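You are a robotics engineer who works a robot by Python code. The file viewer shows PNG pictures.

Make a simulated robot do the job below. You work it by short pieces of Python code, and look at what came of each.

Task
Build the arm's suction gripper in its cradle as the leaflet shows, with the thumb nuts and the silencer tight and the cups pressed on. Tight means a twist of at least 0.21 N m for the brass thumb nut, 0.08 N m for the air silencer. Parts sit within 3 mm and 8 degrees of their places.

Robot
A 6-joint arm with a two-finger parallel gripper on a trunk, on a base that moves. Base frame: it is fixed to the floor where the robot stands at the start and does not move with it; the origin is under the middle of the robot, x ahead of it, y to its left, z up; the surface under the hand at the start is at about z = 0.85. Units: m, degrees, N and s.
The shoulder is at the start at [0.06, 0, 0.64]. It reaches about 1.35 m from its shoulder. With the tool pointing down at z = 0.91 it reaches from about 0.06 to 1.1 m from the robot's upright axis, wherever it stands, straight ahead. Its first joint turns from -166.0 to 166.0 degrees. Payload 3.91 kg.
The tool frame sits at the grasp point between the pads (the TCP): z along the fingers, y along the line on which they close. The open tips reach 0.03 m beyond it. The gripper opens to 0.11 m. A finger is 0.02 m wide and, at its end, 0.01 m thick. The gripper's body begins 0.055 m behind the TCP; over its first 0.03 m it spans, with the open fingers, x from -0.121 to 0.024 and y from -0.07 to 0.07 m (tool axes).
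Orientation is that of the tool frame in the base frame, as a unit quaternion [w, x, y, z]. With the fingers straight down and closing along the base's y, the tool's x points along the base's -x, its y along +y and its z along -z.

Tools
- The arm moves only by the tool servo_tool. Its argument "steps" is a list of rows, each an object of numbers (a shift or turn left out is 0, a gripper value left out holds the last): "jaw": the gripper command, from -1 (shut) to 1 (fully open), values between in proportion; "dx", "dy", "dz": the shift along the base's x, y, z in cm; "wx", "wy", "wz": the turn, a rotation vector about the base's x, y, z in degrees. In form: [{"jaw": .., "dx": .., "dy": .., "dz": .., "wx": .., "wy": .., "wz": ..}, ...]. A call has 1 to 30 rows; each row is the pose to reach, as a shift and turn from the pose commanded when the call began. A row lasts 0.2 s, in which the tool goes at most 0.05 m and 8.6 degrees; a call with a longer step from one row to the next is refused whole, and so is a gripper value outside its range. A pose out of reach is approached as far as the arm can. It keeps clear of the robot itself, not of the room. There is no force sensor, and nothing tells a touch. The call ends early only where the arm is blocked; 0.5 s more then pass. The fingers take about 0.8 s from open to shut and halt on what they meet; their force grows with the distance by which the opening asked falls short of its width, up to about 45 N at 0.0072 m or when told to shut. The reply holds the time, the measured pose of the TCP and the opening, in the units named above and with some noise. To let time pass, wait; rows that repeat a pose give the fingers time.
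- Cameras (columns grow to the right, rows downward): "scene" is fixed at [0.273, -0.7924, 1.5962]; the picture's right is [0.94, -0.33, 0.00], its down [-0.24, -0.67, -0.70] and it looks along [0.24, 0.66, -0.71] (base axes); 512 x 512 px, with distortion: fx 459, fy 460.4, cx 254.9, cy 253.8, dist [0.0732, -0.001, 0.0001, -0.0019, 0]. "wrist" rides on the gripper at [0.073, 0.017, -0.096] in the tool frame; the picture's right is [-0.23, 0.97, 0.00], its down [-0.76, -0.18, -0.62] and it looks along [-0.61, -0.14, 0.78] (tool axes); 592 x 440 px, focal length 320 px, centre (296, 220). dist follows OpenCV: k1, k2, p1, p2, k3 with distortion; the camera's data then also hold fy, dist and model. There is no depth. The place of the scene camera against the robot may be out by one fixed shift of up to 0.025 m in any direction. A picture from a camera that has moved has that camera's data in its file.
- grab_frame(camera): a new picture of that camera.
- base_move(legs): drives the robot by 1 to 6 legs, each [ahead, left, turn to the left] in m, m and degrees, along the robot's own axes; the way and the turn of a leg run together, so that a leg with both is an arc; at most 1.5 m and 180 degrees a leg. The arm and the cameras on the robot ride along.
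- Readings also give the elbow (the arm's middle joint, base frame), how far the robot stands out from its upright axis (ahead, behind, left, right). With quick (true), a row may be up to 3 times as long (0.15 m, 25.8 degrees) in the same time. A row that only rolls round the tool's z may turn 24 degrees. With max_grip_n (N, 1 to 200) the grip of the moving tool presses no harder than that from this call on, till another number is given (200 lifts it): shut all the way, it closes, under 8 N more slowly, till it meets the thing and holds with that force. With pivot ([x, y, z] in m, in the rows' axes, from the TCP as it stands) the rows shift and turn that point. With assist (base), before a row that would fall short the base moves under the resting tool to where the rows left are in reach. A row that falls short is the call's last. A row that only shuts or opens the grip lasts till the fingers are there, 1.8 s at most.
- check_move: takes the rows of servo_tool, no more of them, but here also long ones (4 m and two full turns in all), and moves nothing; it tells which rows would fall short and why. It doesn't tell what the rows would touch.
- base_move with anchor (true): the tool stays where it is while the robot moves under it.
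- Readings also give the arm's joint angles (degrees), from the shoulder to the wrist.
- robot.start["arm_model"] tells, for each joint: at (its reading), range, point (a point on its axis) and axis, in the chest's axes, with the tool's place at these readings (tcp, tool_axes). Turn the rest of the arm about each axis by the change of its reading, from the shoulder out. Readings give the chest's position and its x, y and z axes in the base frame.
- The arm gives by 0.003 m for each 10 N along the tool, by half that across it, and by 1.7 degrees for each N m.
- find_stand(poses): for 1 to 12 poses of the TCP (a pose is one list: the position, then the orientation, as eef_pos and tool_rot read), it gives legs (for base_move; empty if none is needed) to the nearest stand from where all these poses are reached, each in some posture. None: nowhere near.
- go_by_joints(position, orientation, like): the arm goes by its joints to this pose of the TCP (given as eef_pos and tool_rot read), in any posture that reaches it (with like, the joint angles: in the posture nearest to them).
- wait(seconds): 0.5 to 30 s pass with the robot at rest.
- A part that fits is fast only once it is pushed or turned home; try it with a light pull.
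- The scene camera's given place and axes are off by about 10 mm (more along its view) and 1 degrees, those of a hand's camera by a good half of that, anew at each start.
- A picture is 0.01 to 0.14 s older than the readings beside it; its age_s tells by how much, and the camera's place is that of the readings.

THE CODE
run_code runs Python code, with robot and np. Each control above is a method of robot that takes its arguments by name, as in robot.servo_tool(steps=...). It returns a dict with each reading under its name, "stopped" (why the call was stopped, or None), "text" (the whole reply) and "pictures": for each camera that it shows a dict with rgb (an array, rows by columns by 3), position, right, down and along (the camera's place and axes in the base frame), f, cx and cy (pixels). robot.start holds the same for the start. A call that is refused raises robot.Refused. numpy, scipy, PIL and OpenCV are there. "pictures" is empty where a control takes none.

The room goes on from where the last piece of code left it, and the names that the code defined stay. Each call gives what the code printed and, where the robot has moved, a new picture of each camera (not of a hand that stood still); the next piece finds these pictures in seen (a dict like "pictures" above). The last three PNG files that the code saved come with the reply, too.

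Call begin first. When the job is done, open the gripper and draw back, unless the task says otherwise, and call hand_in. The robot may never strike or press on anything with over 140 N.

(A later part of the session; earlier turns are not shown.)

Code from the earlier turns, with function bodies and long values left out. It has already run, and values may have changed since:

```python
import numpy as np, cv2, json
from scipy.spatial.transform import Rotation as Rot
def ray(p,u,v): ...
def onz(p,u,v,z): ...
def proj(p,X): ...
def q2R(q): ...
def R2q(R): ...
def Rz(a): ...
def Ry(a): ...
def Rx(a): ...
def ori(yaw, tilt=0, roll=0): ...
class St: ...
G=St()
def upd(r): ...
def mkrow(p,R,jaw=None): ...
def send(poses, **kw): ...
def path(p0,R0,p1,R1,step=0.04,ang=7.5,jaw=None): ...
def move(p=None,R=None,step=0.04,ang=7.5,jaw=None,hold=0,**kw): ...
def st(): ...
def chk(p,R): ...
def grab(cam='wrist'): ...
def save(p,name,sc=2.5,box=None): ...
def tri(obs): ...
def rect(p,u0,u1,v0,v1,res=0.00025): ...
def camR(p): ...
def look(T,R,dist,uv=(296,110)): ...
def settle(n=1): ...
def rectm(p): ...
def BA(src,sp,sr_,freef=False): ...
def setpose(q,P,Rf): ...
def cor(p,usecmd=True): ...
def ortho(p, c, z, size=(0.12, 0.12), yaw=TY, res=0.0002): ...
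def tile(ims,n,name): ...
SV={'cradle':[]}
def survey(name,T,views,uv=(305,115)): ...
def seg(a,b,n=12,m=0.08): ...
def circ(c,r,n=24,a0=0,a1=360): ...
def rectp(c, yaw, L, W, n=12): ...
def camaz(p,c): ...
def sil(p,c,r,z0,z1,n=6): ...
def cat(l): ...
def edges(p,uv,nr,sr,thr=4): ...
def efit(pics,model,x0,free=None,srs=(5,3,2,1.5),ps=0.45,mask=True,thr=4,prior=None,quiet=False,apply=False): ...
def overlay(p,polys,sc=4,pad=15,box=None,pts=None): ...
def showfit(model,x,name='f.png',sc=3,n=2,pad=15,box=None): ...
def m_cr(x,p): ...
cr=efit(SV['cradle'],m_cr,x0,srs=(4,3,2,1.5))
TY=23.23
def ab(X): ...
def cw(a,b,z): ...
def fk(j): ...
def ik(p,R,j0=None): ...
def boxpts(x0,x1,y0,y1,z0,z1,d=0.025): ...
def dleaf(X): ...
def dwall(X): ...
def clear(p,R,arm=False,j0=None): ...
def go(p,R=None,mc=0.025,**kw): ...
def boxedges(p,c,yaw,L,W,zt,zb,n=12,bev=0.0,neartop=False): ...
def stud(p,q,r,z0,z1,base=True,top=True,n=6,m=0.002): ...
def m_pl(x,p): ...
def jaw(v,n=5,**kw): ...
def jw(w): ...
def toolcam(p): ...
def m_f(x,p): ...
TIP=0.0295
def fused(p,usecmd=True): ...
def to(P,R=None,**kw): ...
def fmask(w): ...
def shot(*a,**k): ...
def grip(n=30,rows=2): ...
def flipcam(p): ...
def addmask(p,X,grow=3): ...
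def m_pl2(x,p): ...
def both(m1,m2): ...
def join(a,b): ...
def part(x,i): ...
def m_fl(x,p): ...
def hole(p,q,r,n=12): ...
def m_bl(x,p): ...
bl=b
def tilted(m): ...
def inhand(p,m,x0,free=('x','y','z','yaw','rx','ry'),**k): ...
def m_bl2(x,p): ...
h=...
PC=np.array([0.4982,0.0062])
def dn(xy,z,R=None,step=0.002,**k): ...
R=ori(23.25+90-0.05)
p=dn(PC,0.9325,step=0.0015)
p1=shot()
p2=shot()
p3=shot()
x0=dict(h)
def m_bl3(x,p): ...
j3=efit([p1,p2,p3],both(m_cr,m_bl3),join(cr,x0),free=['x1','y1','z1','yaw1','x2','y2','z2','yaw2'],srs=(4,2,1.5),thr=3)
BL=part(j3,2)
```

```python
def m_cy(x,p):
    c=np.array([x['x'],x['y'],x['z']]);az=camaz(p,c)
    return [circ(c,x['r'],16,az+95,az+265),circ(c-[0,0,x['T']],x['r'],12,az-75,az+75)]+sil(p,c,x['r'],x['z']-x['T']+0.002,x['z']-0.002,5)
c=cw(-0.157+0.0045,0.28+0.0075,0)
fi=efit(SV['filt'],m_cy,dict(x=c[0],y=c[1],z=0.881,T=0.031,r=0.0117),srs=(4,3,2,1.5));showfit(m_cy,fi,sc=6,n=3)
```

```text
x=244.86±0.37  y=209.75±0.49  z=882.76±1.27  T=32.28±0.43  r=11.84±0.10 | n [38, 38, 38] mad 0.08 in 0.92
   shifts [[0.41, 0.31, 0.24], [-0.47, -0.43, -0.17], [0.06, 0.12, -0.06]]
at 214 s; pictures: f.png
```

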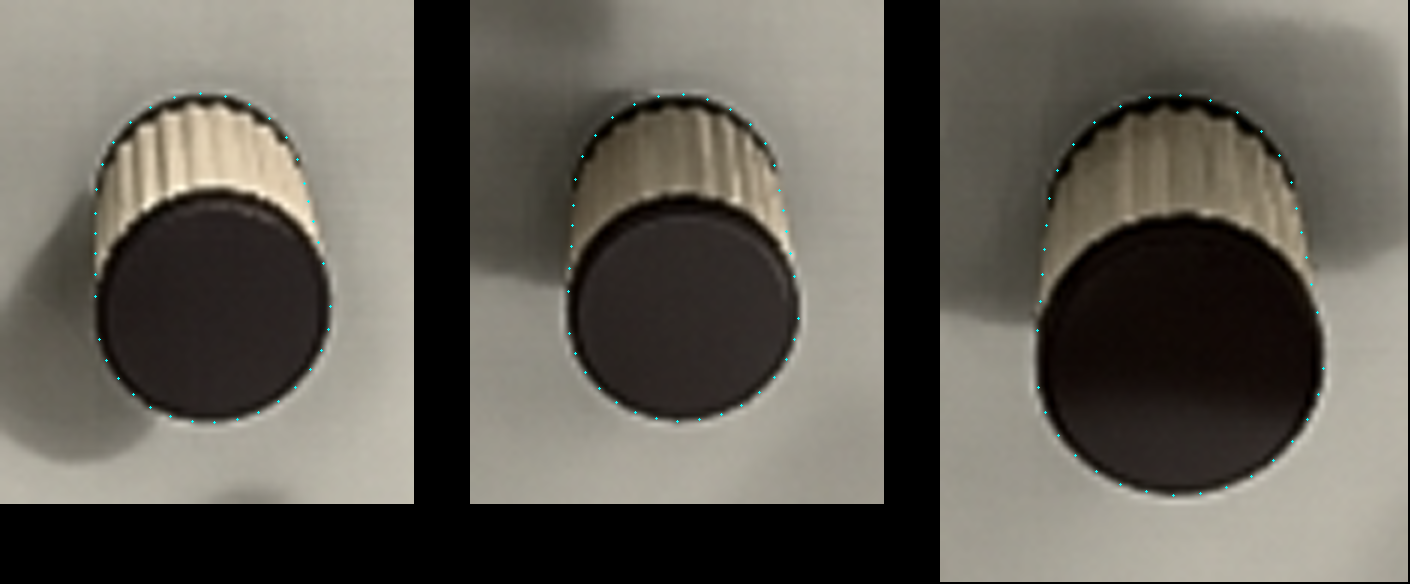

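```python
R=ori(100)
to([fi['x'],fi['y'],0.925],R,step=0.02,jaw=jw(0.05));p1=shot()
f2=efit([p1]+SV['filt'][1:],m_cy,fi,free=['x','y','z'],srs=(4,2,1.5))
assert np.hypot(f2['x']-fi['x'],f2['y']-fi['y'])<0.002
fi=f2;ZG=0.8765+TIP
to([fi['x'],fi['y'],ZG],R,step=0.006,jaw=jw(0.04))
print(grip(15));st()
to([fi['x'],fi['y'],0.95],R,step=0.015);p=shot()
x0=dict(fi);x0.update(x=0,y=0,z=fi['z']-ZG,yaw=0)
h=inhand(p,m_cy,x0,free=('x','y','z','rx','ry'),prior={'z':0.0005});showfit(tilted(m_cy),h,sc=6)
```

```text
x=245.10±0.26  y=209.99±0.29  z=882.81±0.37 | n [38, 38, 38] mad 0.07 in 0.91
   shifts [[-0.04, -0.13, 0.06], [-0.24, -0.22, -0.08], [0.29, 0.35, 0.02]]
0.0228
t 219.9 pos [0.2446 0.2105 0.908 ] err mm [-1.1  1.7  3.5] rot err [0.22 0.26 0.07] w 0.0228 j [-48.6, -31.0, 0.0, 132.1, 0.3, 78.9, -51.5]
rx=-0.32±0.44  ry=-0.34±0.58  x=-0.24±0.44  y=-0.02±0.21  z=-23.09±0.47 | n [25] mad 0.07 in 1.00
at 222 s; pictures: scene, wrist, f.png
```

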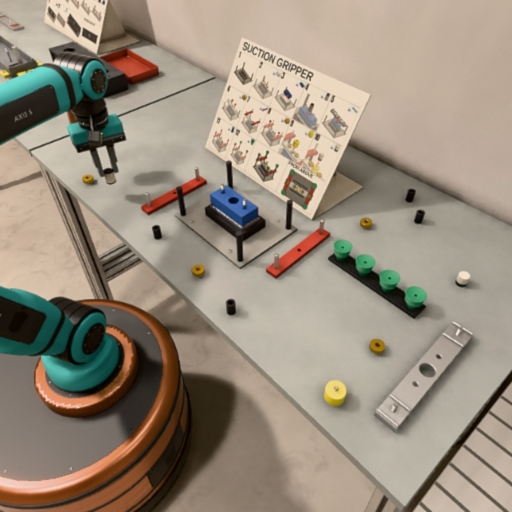

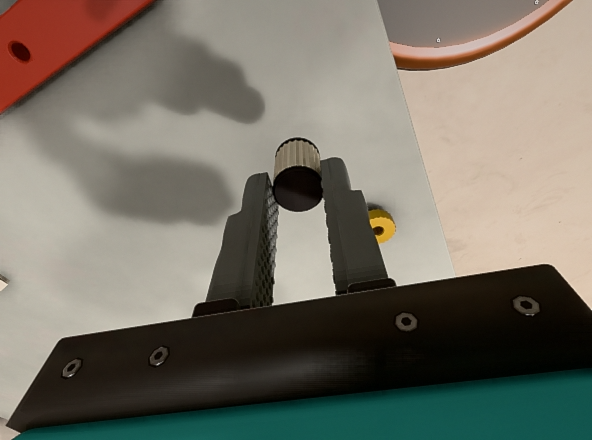

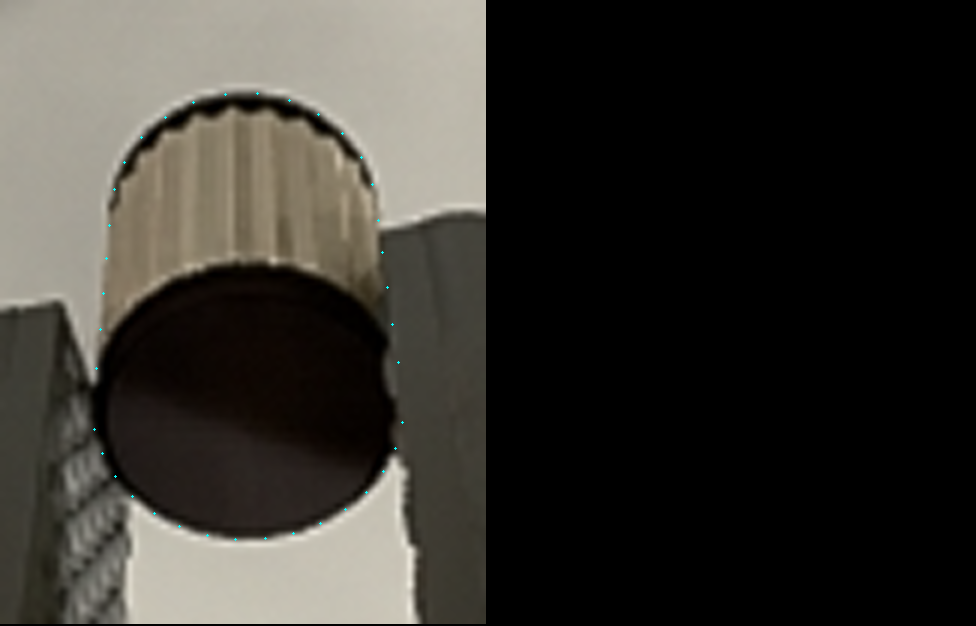

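```python
to([fi['x'],fi['y'],1.03],R,step=0.025)
R=ori(TY+90);to([BL['x'],BL['y'],1.03],R,step=0.035)
to([BL['x'],BL['y'],1.005],R,step=0.02);p1=shot()
to([BL['x'],BL['y'],0.99],R,step=0.02);p2=shot()
def cylpts(r,z0,z1,c=(0,0)): return np.vstack([circ([c[0],c[1],z],r,16)[0] for z in(z0,z1)])
for q in(p1,p2): addmask(q,cylpts(0.012,-0.056,-0.023))
b2=efit([p1,p2],m_bl3,BL,free=['x','y','z','yaw'],srs=(3,2,1.5),thr=3);showfit(m_bl3,b2,sc=3)
h=inhand(p2,m_cy,h,free=('x','y','z','rx','ry'),prior={'z':0.0005});print(G.off)
```

```text
x=497.50±0.33  y=5.24±0.32  z=922.72±0.42  yaw=23.31±0.12 | n [40, 39] mad 0.22 in 0.73
   shifts [[-0.09, 0.04, -0.56], [0.09, -0.04, 0.56]]
rx=-2.00±0.53  ry=-4.63±0.54  x=-0.89±0.43  y=0.27±0.24  z=-22.89±0.48 | n [24] mad 0.19 in 0.92
[-0.0004  0.0013  0.0011]
at 230 s; pictures: scene, wrist, f.png
```

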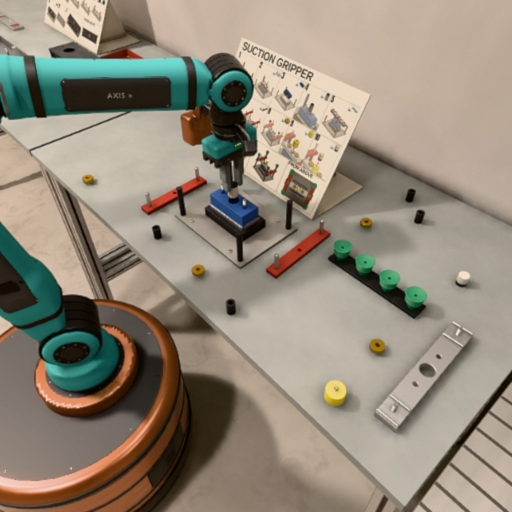

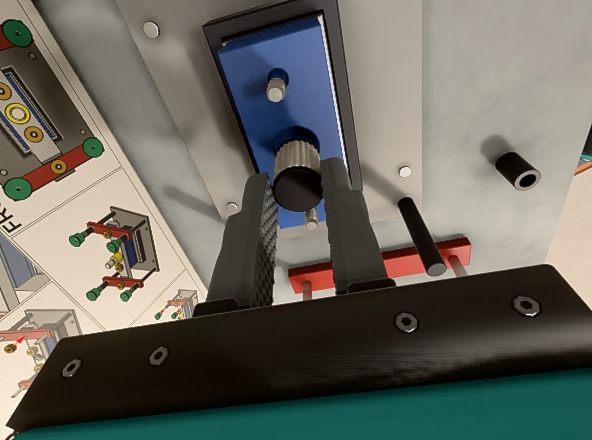

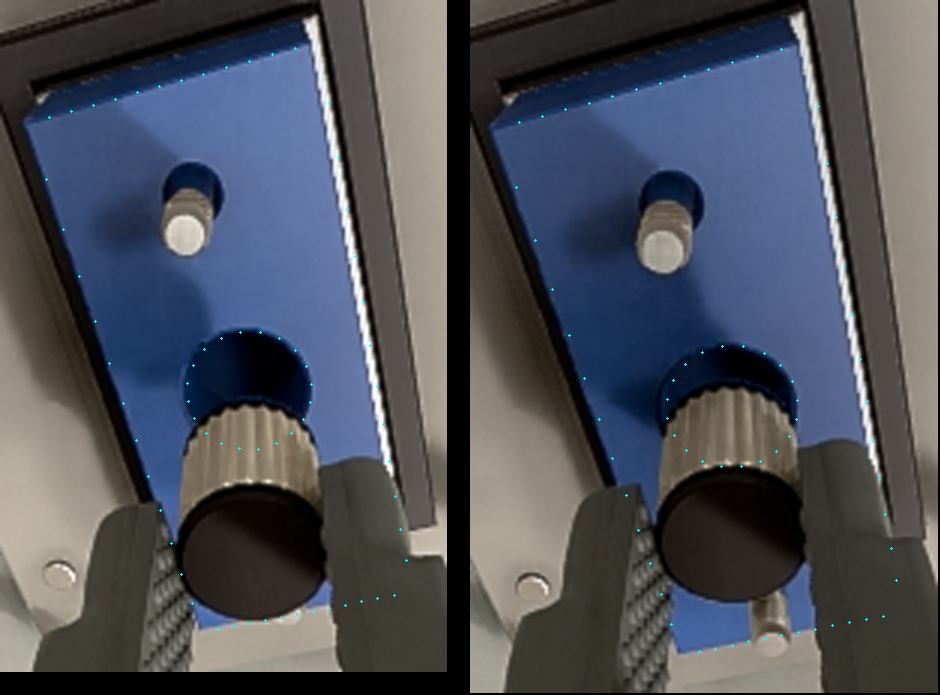

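```python
def shiftof(a,b,box,sr=5):
    x0,y0,x1,y1=box;t=a['rgb'][y0:y1,x0:x1].astype(np.float32);w=b['rgb'][y0-sr:y1+sr,x0-sr:x1+sr].astype(np.float32)
    c=cv2.matchTemplate(w,t,cv2.TM_CCOEFF_NORMED);_,mx,_,(i,k)=cv2.minMaxLoc(c);i=min(max(i,1),2*sr-1);k=min(max(k,1),2*sr-1)
    return round(i-sr+(c[k,i-1]-c[k,i+1])/(2*(c[k,i-1]-2*c[k,i]+c[k,i+1])),2),round(k-sr+(c[k-1,i]-c[k+1,i])/(2*(c[k-1,i]-2*c[k,i]+c[k+1,i])),2),round(mx,2)
print(shiftof(p,p2,(288,138,308,150)),shiftof(p,p2,(282,158,314,178)))
tile([cv2.resize(q['rgb'][125:220,260:340],None,fx=7,fy=7,interpolation=cv2.INTER_CUBIC) for q in(p,p2)],2,'m.png')
```

```text
(np.float32(0.34), np.float32(-0.09), 0.74) (np.float32(0.47), np.float32(0.21), 0.94)
at 230 s; pictures: m.png
```

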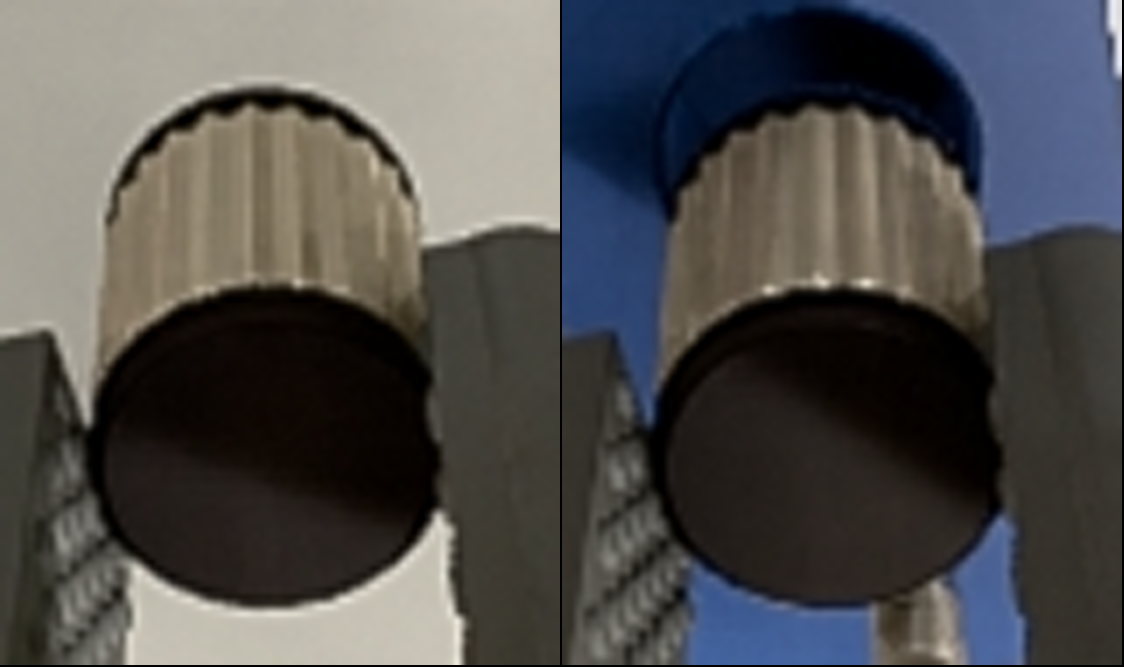

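```python
XY=np.array([0.4974,0.0056])
p=dn(XY,0.981,step=0.003);p=dn(XY,0.972,step=0.0015);print(shiftof(p2,p,(282,158,314,178)))
assert p['dev'][2]<0.002
p=dn(XY,0.960,step=0.002);print(shiftof(p2,p,(282,158,314,178)))
assert p['dev'][2]<0.002
p=dn(XY,0.9535,step=0.0015);print(shiftof(p2,p,(282,158,314,178)))
jaw(jw(0.04),3)
to([*XY,0.975],step=0.008);p1=shot()
to([*XY,1.0],step=0.02,jaw=jw(0.08));to([*XY,1.0],ori(40));p2=shot()
def m_top(x,p):
    c=np.array([x['x'],x['y'],x['z']]);az=camaz(p,c);return [circ(c,x['r'],20,az+70,az+290)]
x0=dict(x=XY[0],y=XY[1],z=0.929,r=0.0118)
j4=efit([p1,p2],both(m_bl3,m_top),join(BL,x0),free=['x1','y1','z1','x2','y2','z2'],srs=(4,2,1.5),thr=3);showfit(both(m_bl3,m_top),j4,sc=3.5)
```

```text
z 981.0 dev [-0.1  0.   1. ] rot [ 0.06 -0.06 -0.09] w 0.0228
z 972.0 dev [-0.5  0.3 -0.2] rot [-0.01 -0.03 -0.14] w 0.0228
(np.float32(-0.02), np.float32(0.03), 0.99)
z 960.0 dev [ 0.3 -0.1  0.6] rot [ 0.12 -0.11 -0.16] w 0.0228
(np.float32(0.02), np.float32(0.15), 0.88)
z 953.5 dev [-0.8 -0.4 -0.3] rot [ 0.04 -0.12 -0.1 ] w 0.0228
(np.float32(0.02), np.float32(0.15), 0.74)
x1=497.85±0.32  y1=5.38±0.32  z1=923.20±0.35  x2=498.09±0.33  y2=5.68±0.34  z2=930.71±0.38 | n [68, 75] mad 0.21 in 0.87
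   shifts [[-0.08, 0.2, -0.38], [0.07, -0.2, 0.38]]
at 245 s; pictures: scene, wrist, f.png
```

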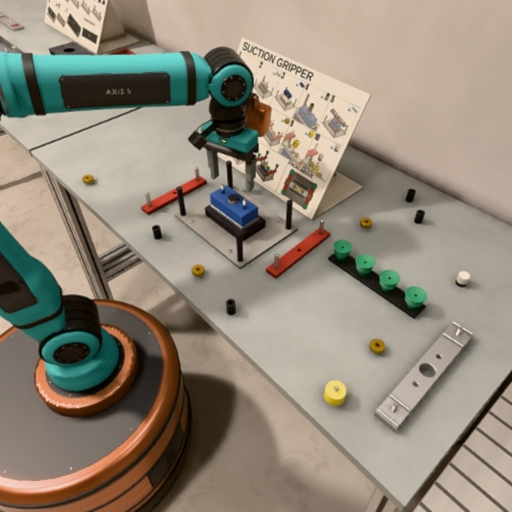

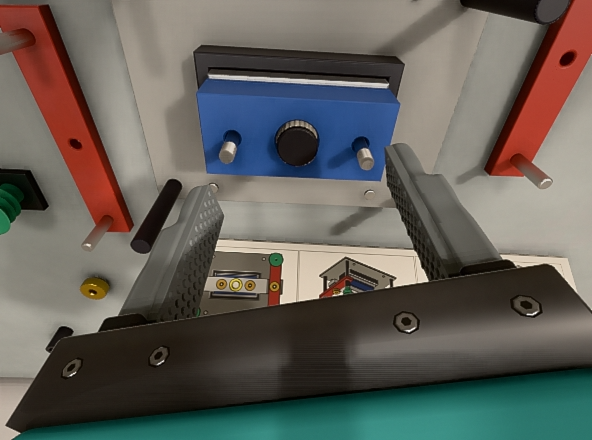

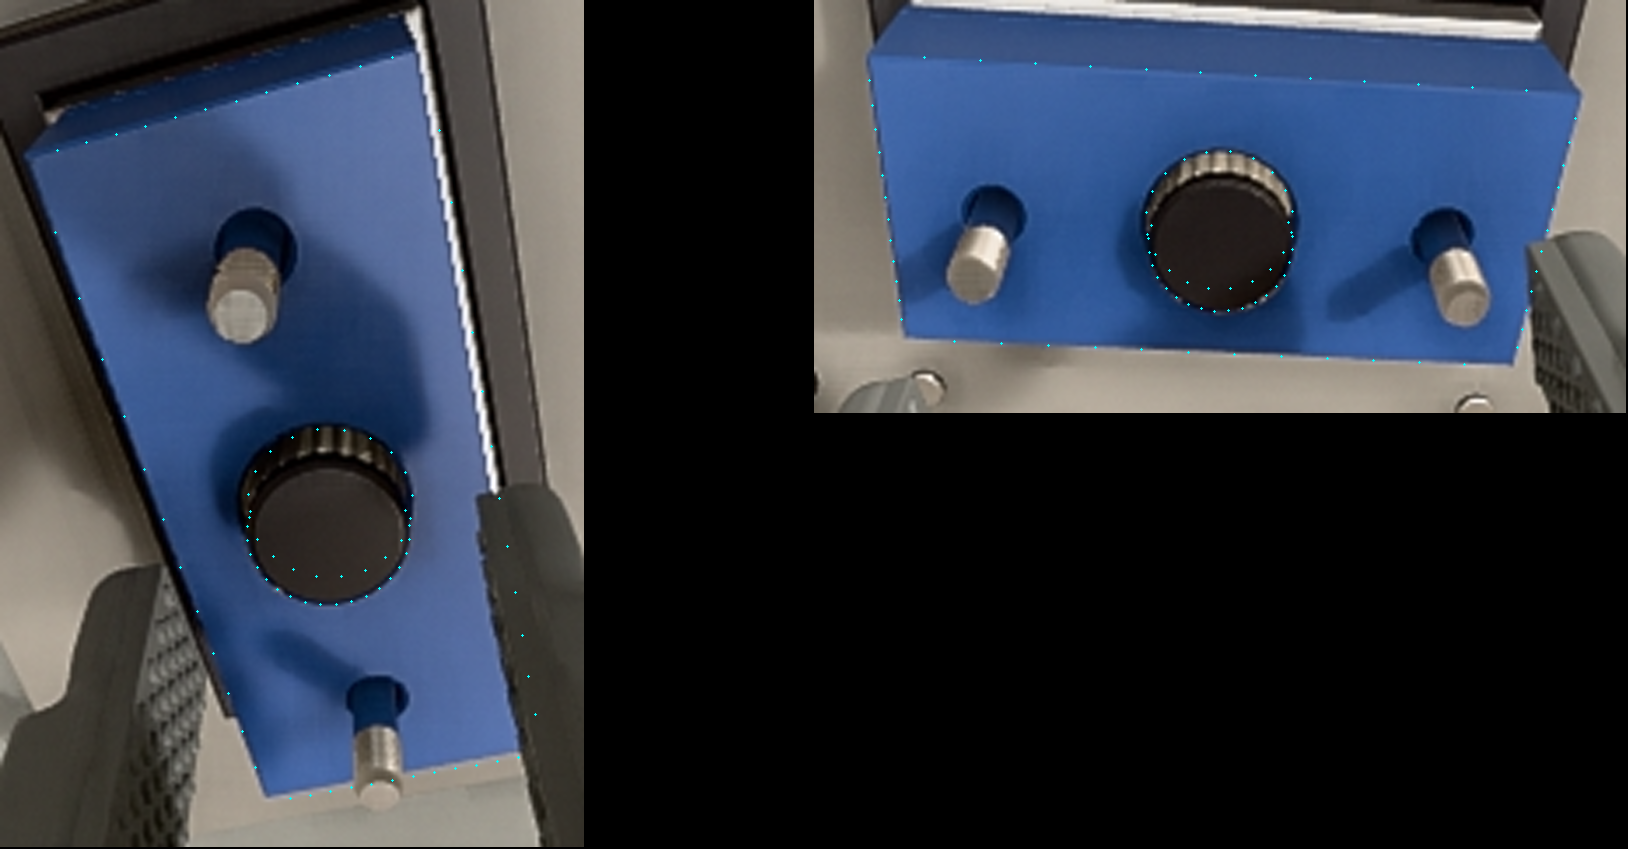

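```python
efit(SV['blue'],m_bl3,dict(BL,x=bl['x'],y=bl['y'],z=0.88,yaw=bl['yaw']),free=['x','y','z','yaw'],srs=(3,2,1.5));bf=G.fit
bz=efit(bf,m_bl3,dict(BL,x=bl['x'],y=bl['y'],z=0.88,yaw=bl['yaw']),free=['x','y','z','yaw'],srs=(3,2,1.5),ps=0)
def m_fl(x,p):
    c=np.array([bz['x'],bz['y'],bz['z']-x['d']]);az=camaz(p,c);return [circ(c,0.01246,14,az+135,az+225)]
fl=efit(bf,m_fl,dict(d=0.026),ps=0,srs=(3,2),thr=0.5);tile([np.clip(overlay(q,m_fl(fl,q),7,25).astype(int)*2,0,255).astype(np.uint8) for q in G.fit],3,'f.png')
go(cw(-0.02,-0.05,1.05),ori(23),jaw=1);go(cw(-0.02,-0.5,1.05))
survey('beam',cw(-0.012,-0.535,0.865),((23,0.27),(-60,0.27),(-60,0.22)),uv=(305,120))
tile([cv2.resize(p['rgb'][:330],None,fx=1.35,fy=1.35,interpolation=cv2.INTER_CUBIC) for p in SV['beam']],2,'m.png')
tile([ortho(p,cw(-0.012,-0.535,0),0.862,(0.14,0.30),res=0.0003) for p in SV['beam']],3,'o.png')
```

```text
x=372.01±0.26  y=335.19±0.27  z=880.16±0.28  yaw=72.44±0.07 | n [68, 68, 68] mad 0.17 in 0.86
   shifts [[0.2, 0.22, -0.1], [-0.16, 0.16, -0.04], [-0.05, -0.39, 0.15]]
x=372.01±0.03  y=335.19±0.05  z=880.16±0.10  yaw=72.44±0.07 | n [68, 68, 68] mad 0.17 in 0.85
d=23.61±0.14 | n [14, 14, 14] mad 0.18 in 0.95
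at 257 s; pictures: scene, wrist, f.png, m.png, o.png
```

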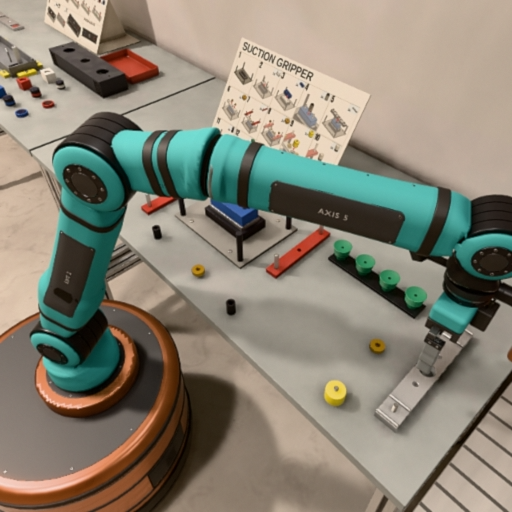

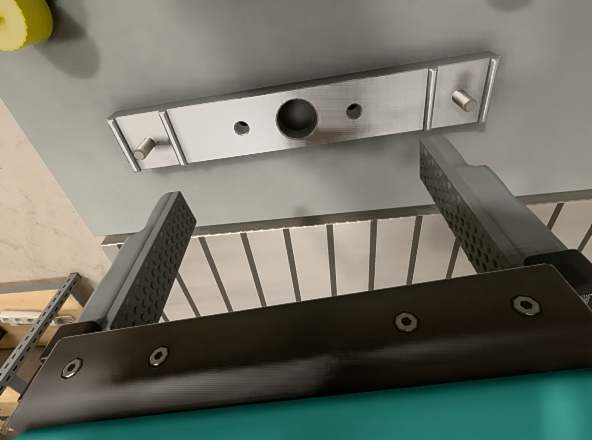

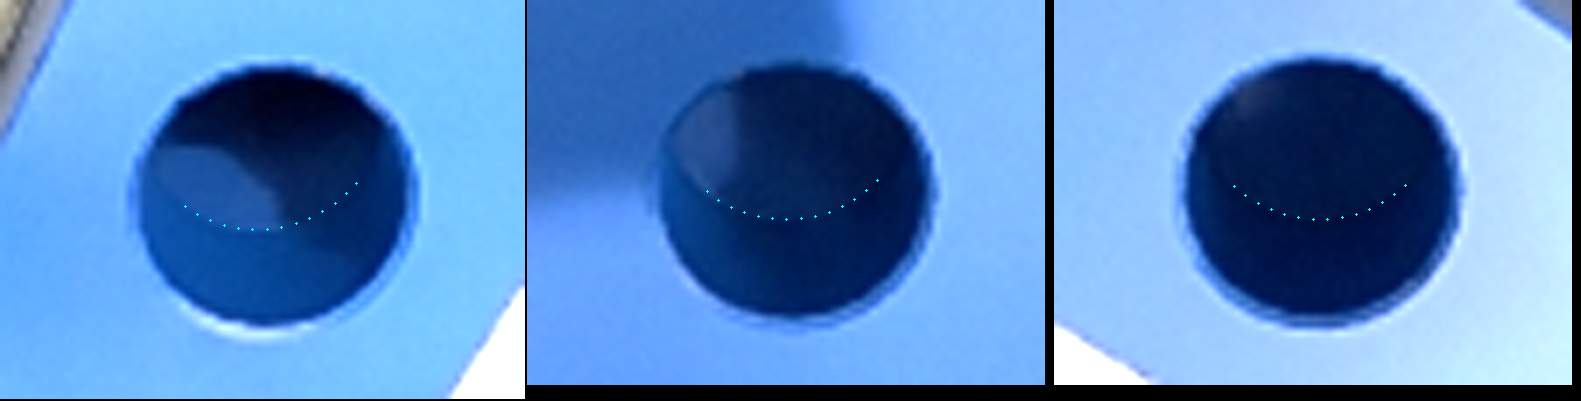

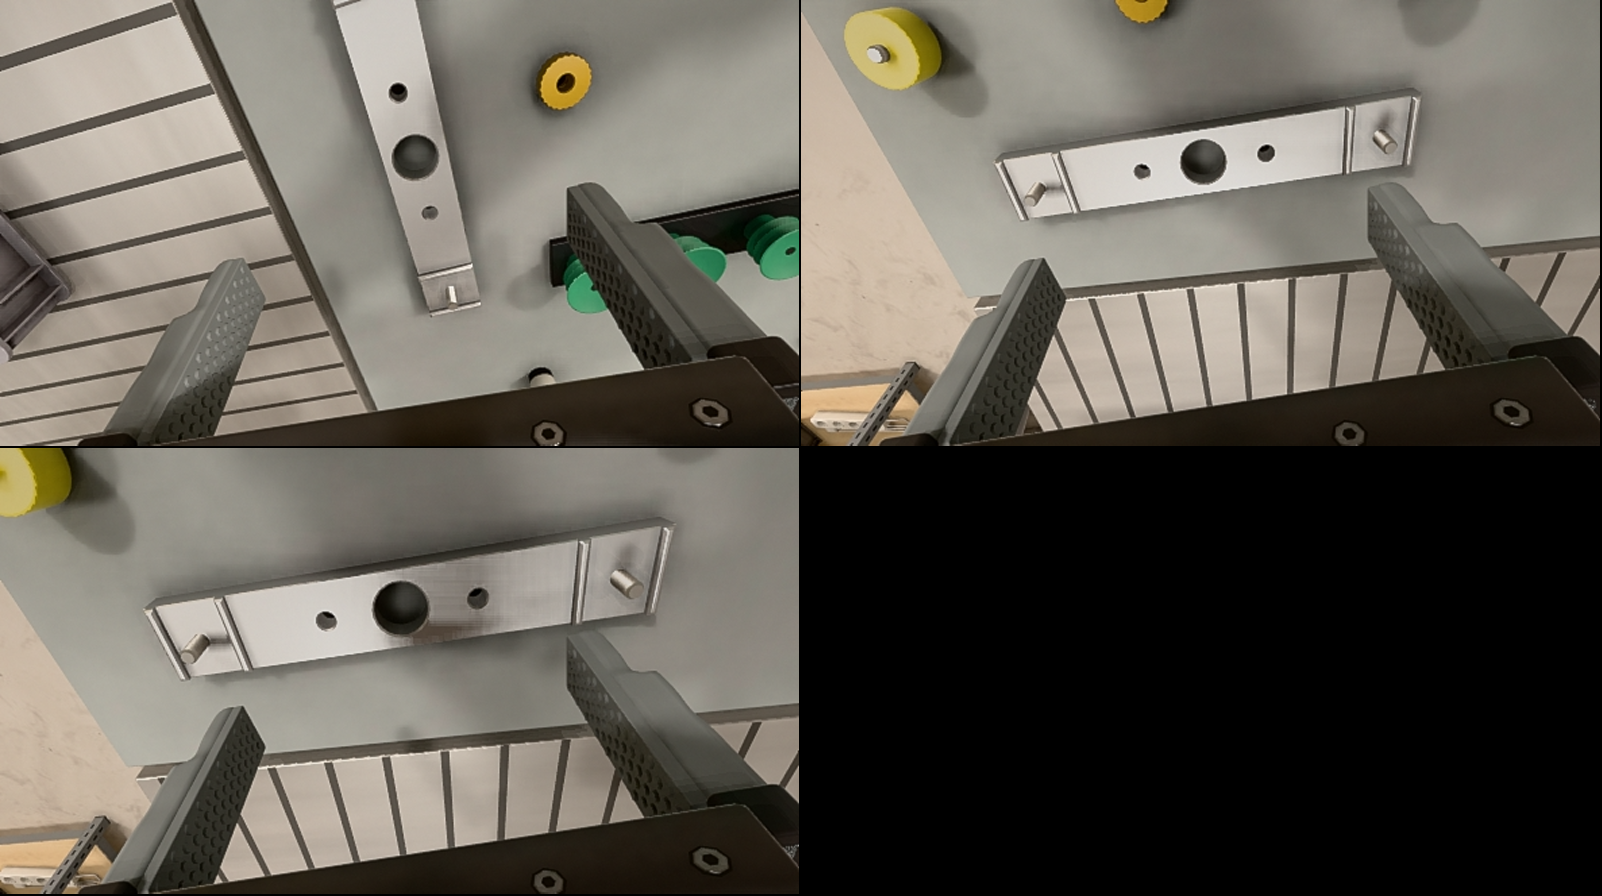

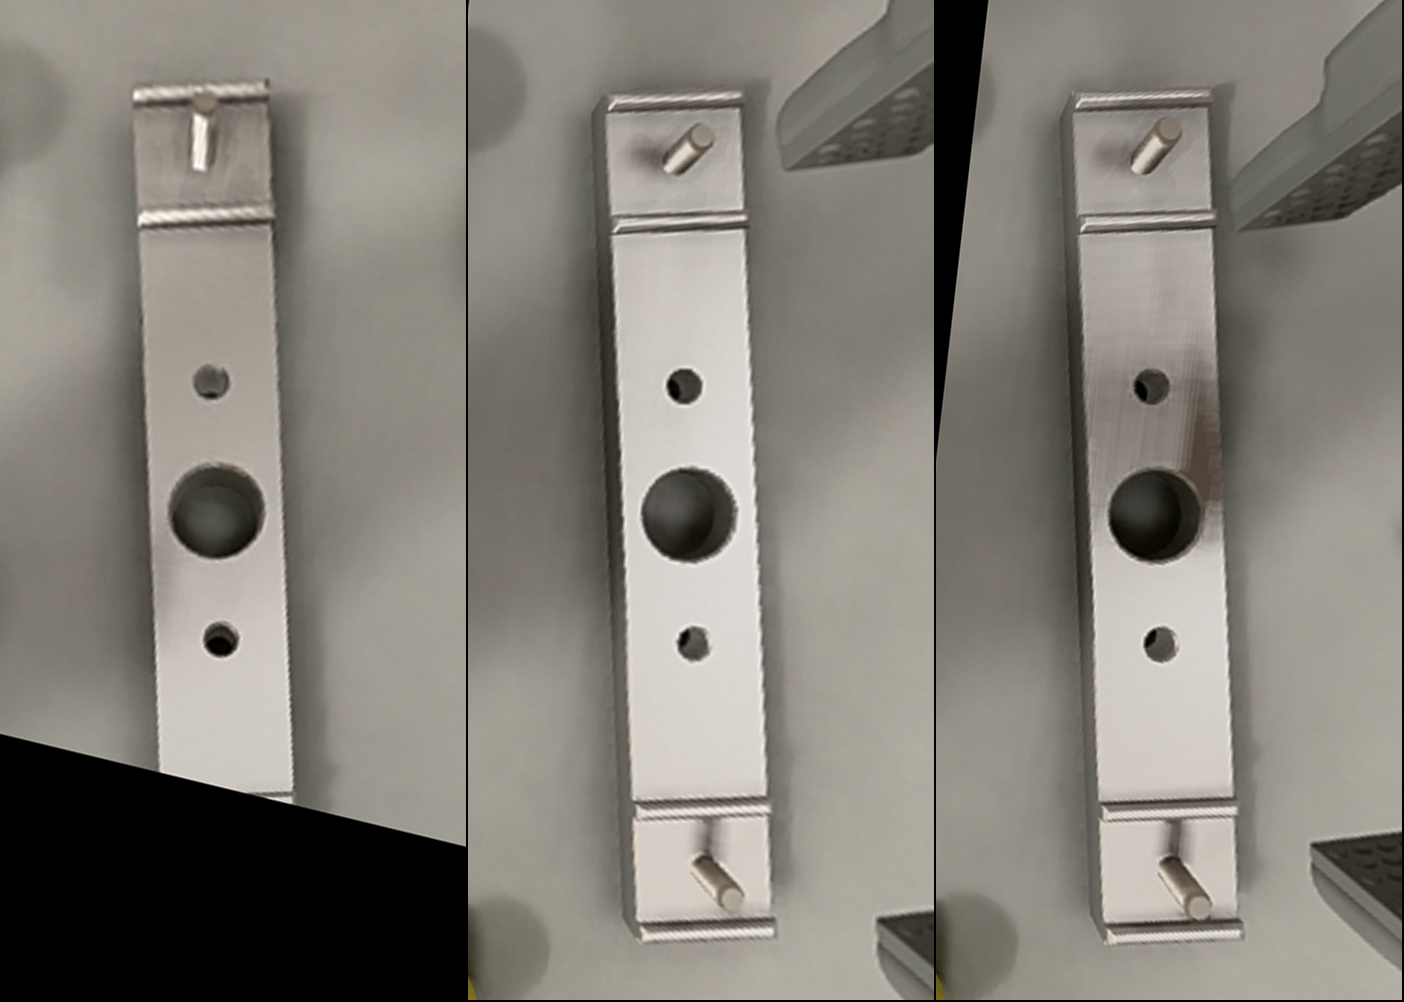

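```python
def m_be(x,p):
    c=np.array([x['x'],x['y'],x['z']]);Rr=Rz(x['yaw']);out=[]
    for sg in(1,-1):
        for l0,l1 in((-0.08,0),(0,0.08)): out.append(seg(c+Rr@[sg*x['W']/2,l0,-0.0003],c+Rr@[sg*x['W']/2,l1,-0.0003],8))
        out+=hole(p,c+Rr@[0,sg*x['s'],0],x['r'])
        out+=stud(p,c+Rr@[0,sg*x['S'],0],x['rs'],x['z'],x['z']+x['H'],n=4)
    out+=hole(p,c,x['R'],24)
    return out
c=cw(-0.0162,-0.5305,0)
be=efit(SV['beam'],m_be,dict(x=c[0],y=c[1],z=0.8635,yaw=-64.6,W=0.04,s=0.0383,S=0.105,r=0.005,R=0.0138,rs=0.0037,H=0.02),srs=(3,2,1.5))
showfit(m_be,be,sc=2.6,n=2)
```

```text
x=692.45±0.33  y=-487.35±0.33  z=865.80±1.01  yaw=-64.71±0.02  W=39.36±0.17  s=38.05±0.16  S=104.44±0.44  r=5.18±0.04  R=14.19±0.07  rs=3.95±0.05  H=18.06±0.21 | n [96, 115, 116] mad 0.12 in 0.93
   shifts [[0.11, -0.08, -0.06], [-0.19, 0.09, -0.01], [0.08, -0.01, 0.07]]
at 257 s; pictures: f.png
```

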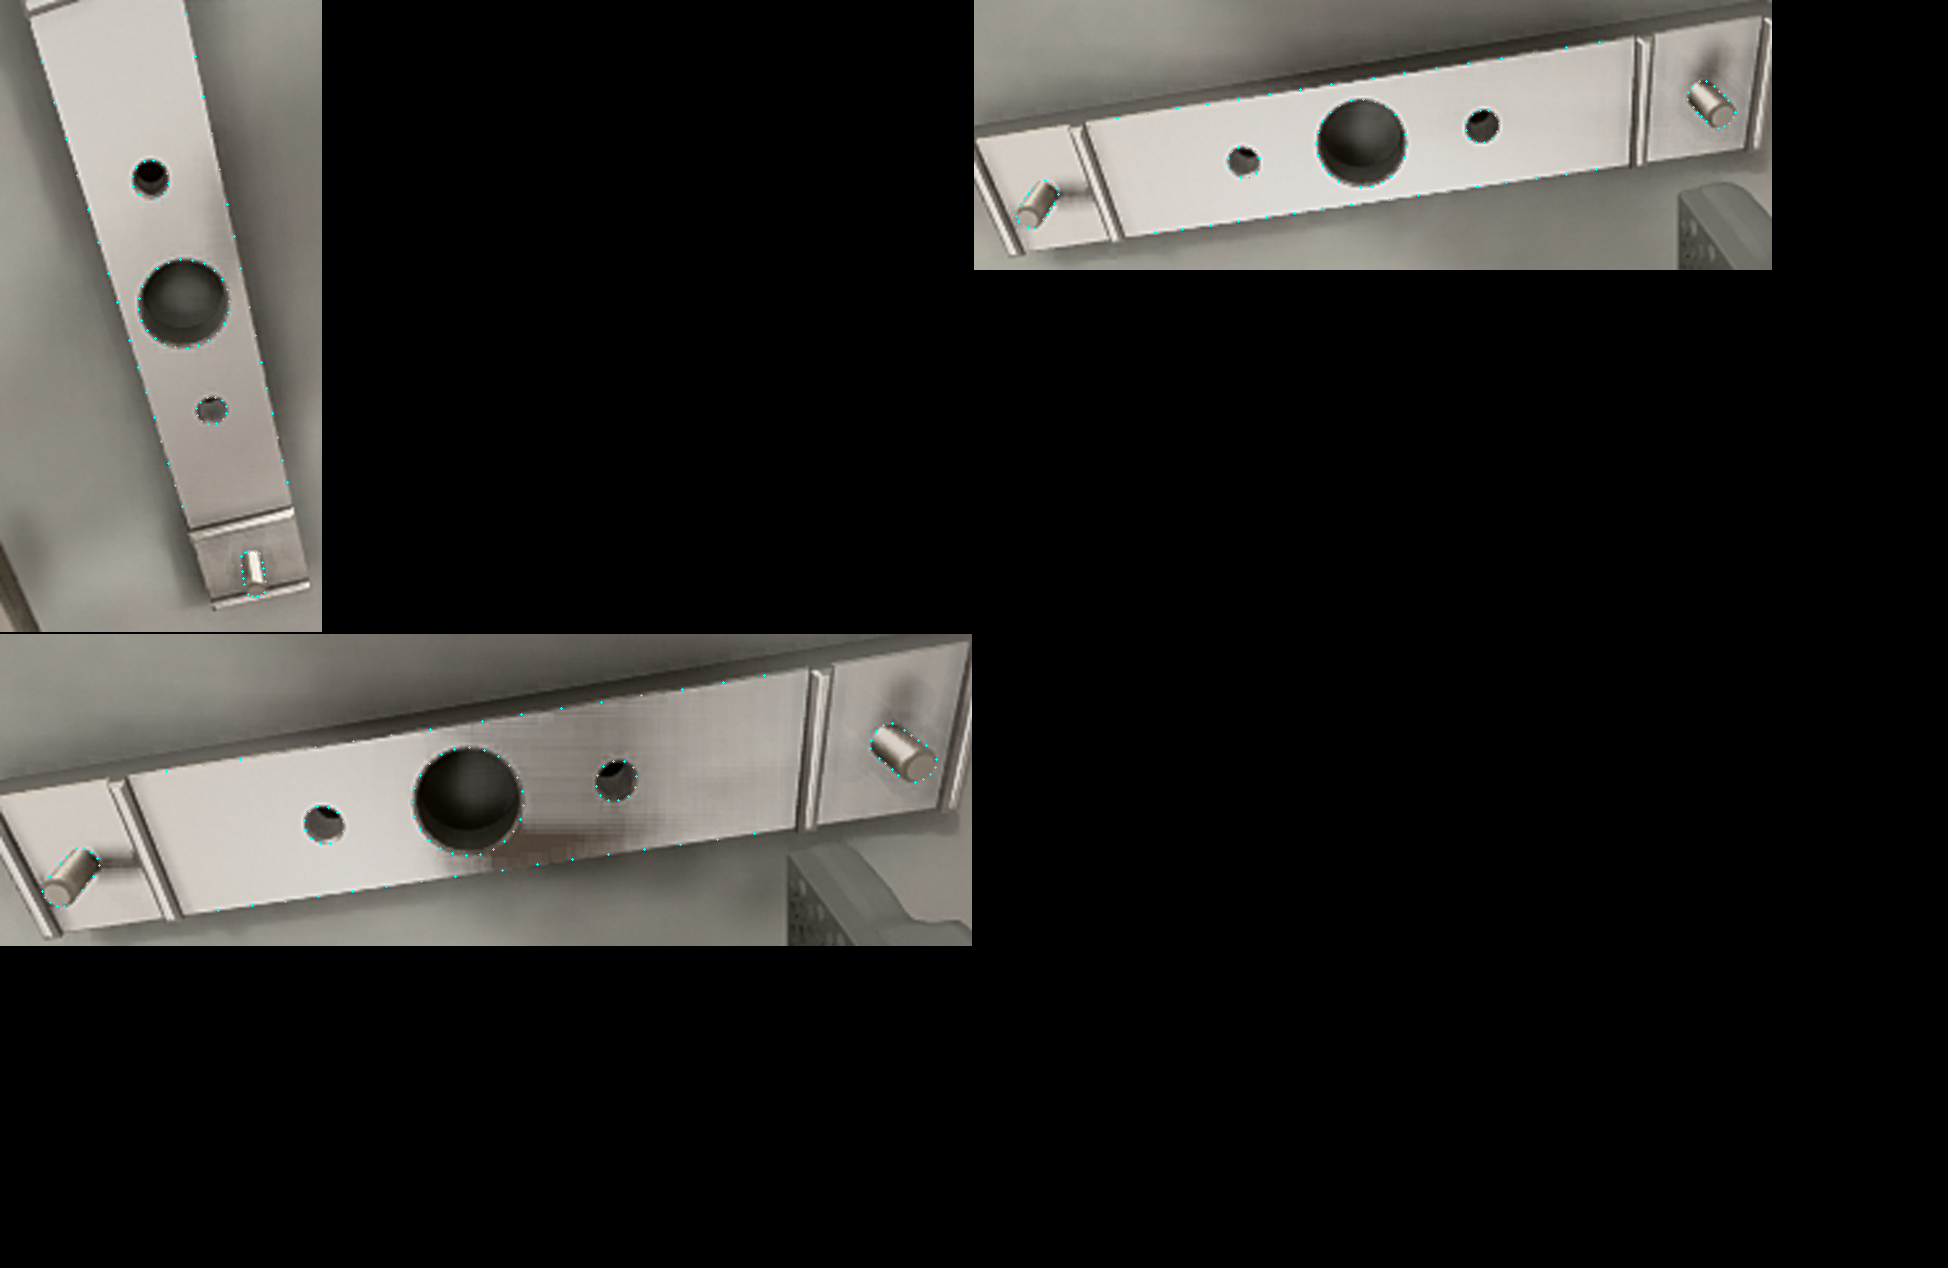

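```python
R=ori(be['yaw']+90)
to([be['x'],be['y'],0.95],R,jaw=jw(0.065));p1=shot()
to([be['x'],be['y'],0.915],R,step=0.02);p2=shot()
be['s']=0.03825
a=efit([p1,p2]+SV['beam'],m_be,be,free=[k for k in be if k!='s'],srs=(3,2,1.5))
b=efit([p1,p2],m_be,a,free=['x','y','z','yaw'],srs=(3,2,1.5))
assert np.hypot(b['x']-be['x'],b['y']-be['y'])<0.002
be=b;R=ori(be['yaw']+90);ZG=0.8835
to([be['x'],be['y'],ZG],R,step=0.008,jaw=jw(0.055))
print(grip(40));st()
to([be['x'],be['y'],0.94],R,step=0.012);p=shot()
x0=dict(be);x0.update(x=0,y=0,z=be['z']-ZG,yaw=90)
h=inhand(p,m_be,x0,free=('x','y','z','yaw','ry'));showfit(tilted(m_be),h,sc=3,box=(150,0,450,320))
```

```text
x=692.69±0.21  y=-487.65±0.21  z=865.10±0.29  yaw=-64.72±0.02  W=39.46±0.06  S=104.93±0.13  r=5.28±0.03  R=14.30±0.04  rs=3.96±0.04  H=18.23±0.18 | n [95, 81, 96, 115, 116] mad 0.15 in 0.92
   shifts [[0.14, -0.17, -0.43], [-0.24, 0.41, -0.52], [-0.02, -0.48, 0.24], [-0.05, 0.19, 0.32], [0.18, 0.05, 0.39]]
x=692.66±0.33  y=-487.79±0.32  z=865.74±0.35  yaw=-64.76±0.04 | n [95, 80] mad 0.20 in 0.94
   shifts [[0.18, -0.31, 0.01], [-0.18, 0.31, -0.01]]
0.0395
t 265.9 pos [ 0.693  -0.4882  0.884 ] err mm [-0.2  0.6  1.9] rot err [ 0.09  0.14 -0.06] w 0.0395 j [37.7, 20.6, 0.0, 83.1, 0.0, 76.2, -62.8]
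ry=-0.29±0.15  x=-0.11±0.12  y=-0.19±0.05  z=-18.53±0.18  yaw=90.12±0.06 | n [70] mad 0.19 in 0.86
at 268 s; pictures: scene, wrist, f.png
```

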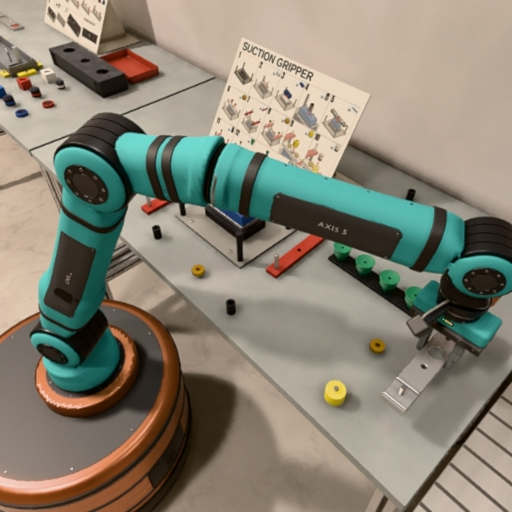

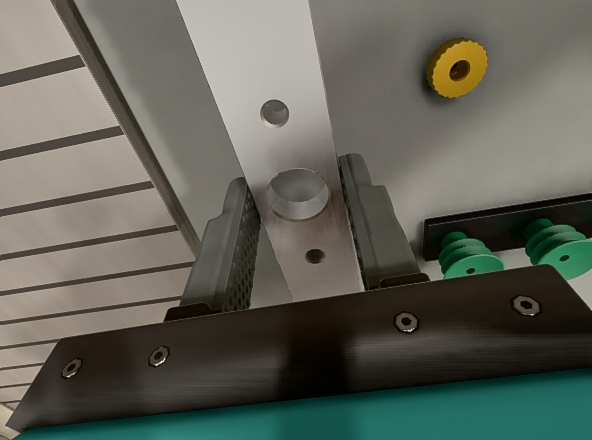

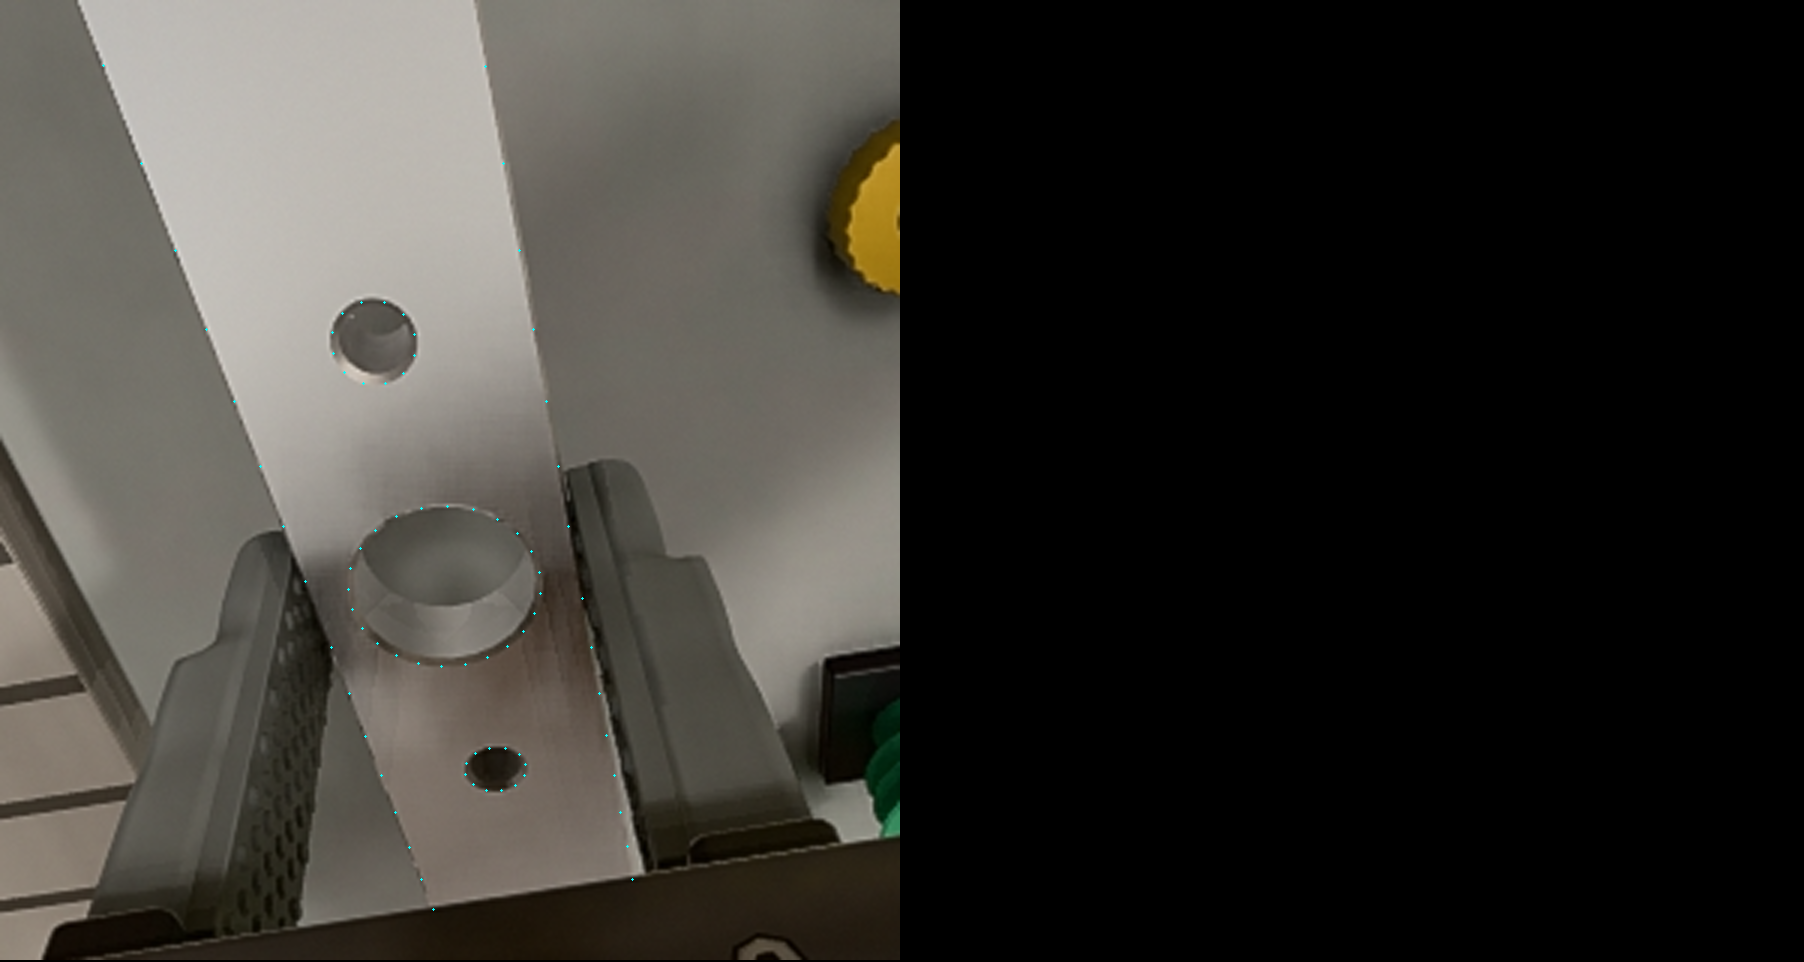

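```python
hb=h;pb=p
to([be['x'],be['y'],1.02],R,step=0.025)
R=ori(TY-90);to(cw(-0.03,-0.3,1.02),R,step=0.025,ang=6);to(cw(-0.045,0,1.02),R,step=0.03)
to(cw(-0.045,0,1.0),R,step=0.02);p1=shot()
to(cw(0.045,0,1.0),R,step=0.02);p2=shot()
to(cw(0,0,0.995),R,step=0.02);p3=shot()
for q in(p1,p2,p3): addmask(q,boxpts(-.075,.127,-.02,.02,-.034,-.018,1))
def m_st(x,p):
    c=np.array([x['x'],x['y'],x['z']]);Rr=Rz(x['yaw']);out=[]
    for sg in(1,-1): out+=stud(p,c+Rr@[0,sg*0.03825,0],0.0039,x['z']-0.013,x['z'],base=False,n=5,m=0.001)
    return out
def m3(x,p): return m_cr(part(x,1),p)+m_st(part(x,2),p)
x0=join(cr,dict(x=0.498,y=0.006,z=0.9455,yaw=TY))
j5=efit([p1,p2,p3],m3,x0,free=['x1','y1','z1','yaw1','x2','y2','z2','yaw2'],srs=(3,2,1.5),thr=3);showfit(m3,j5,sc=2)
h=inhand(p3,m_be,hb,free=('x','y','z','yaw','ry'));print(G.off)
```

```text
x1=499.07±0.28  y1=6.33±0.28  z1=882.18±0.49  yaw1=23.10±0.06  x2=498.45±10.23  y2=6.24±4.33  z2=944.27±0.44  yaw2=22.89±16.63 | n [37, 32, 28] mad 0.17 in 0.92
   shifts [[-0.01, 0.17, -0.45], [-0.09, -0.14, -0.43], [0.1, -0.03, 0.38]]
ry=0.38±0.16  x=-0.78±0.11  y=0.16±0.05  z=-17.36±0.18  yaw=89.88±0.06 | n [70] mad 0.25 in 0.90
[-0.0005  0.0009  0.001 ]
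at 283 s; pictures: scene, wrist, f.png
```

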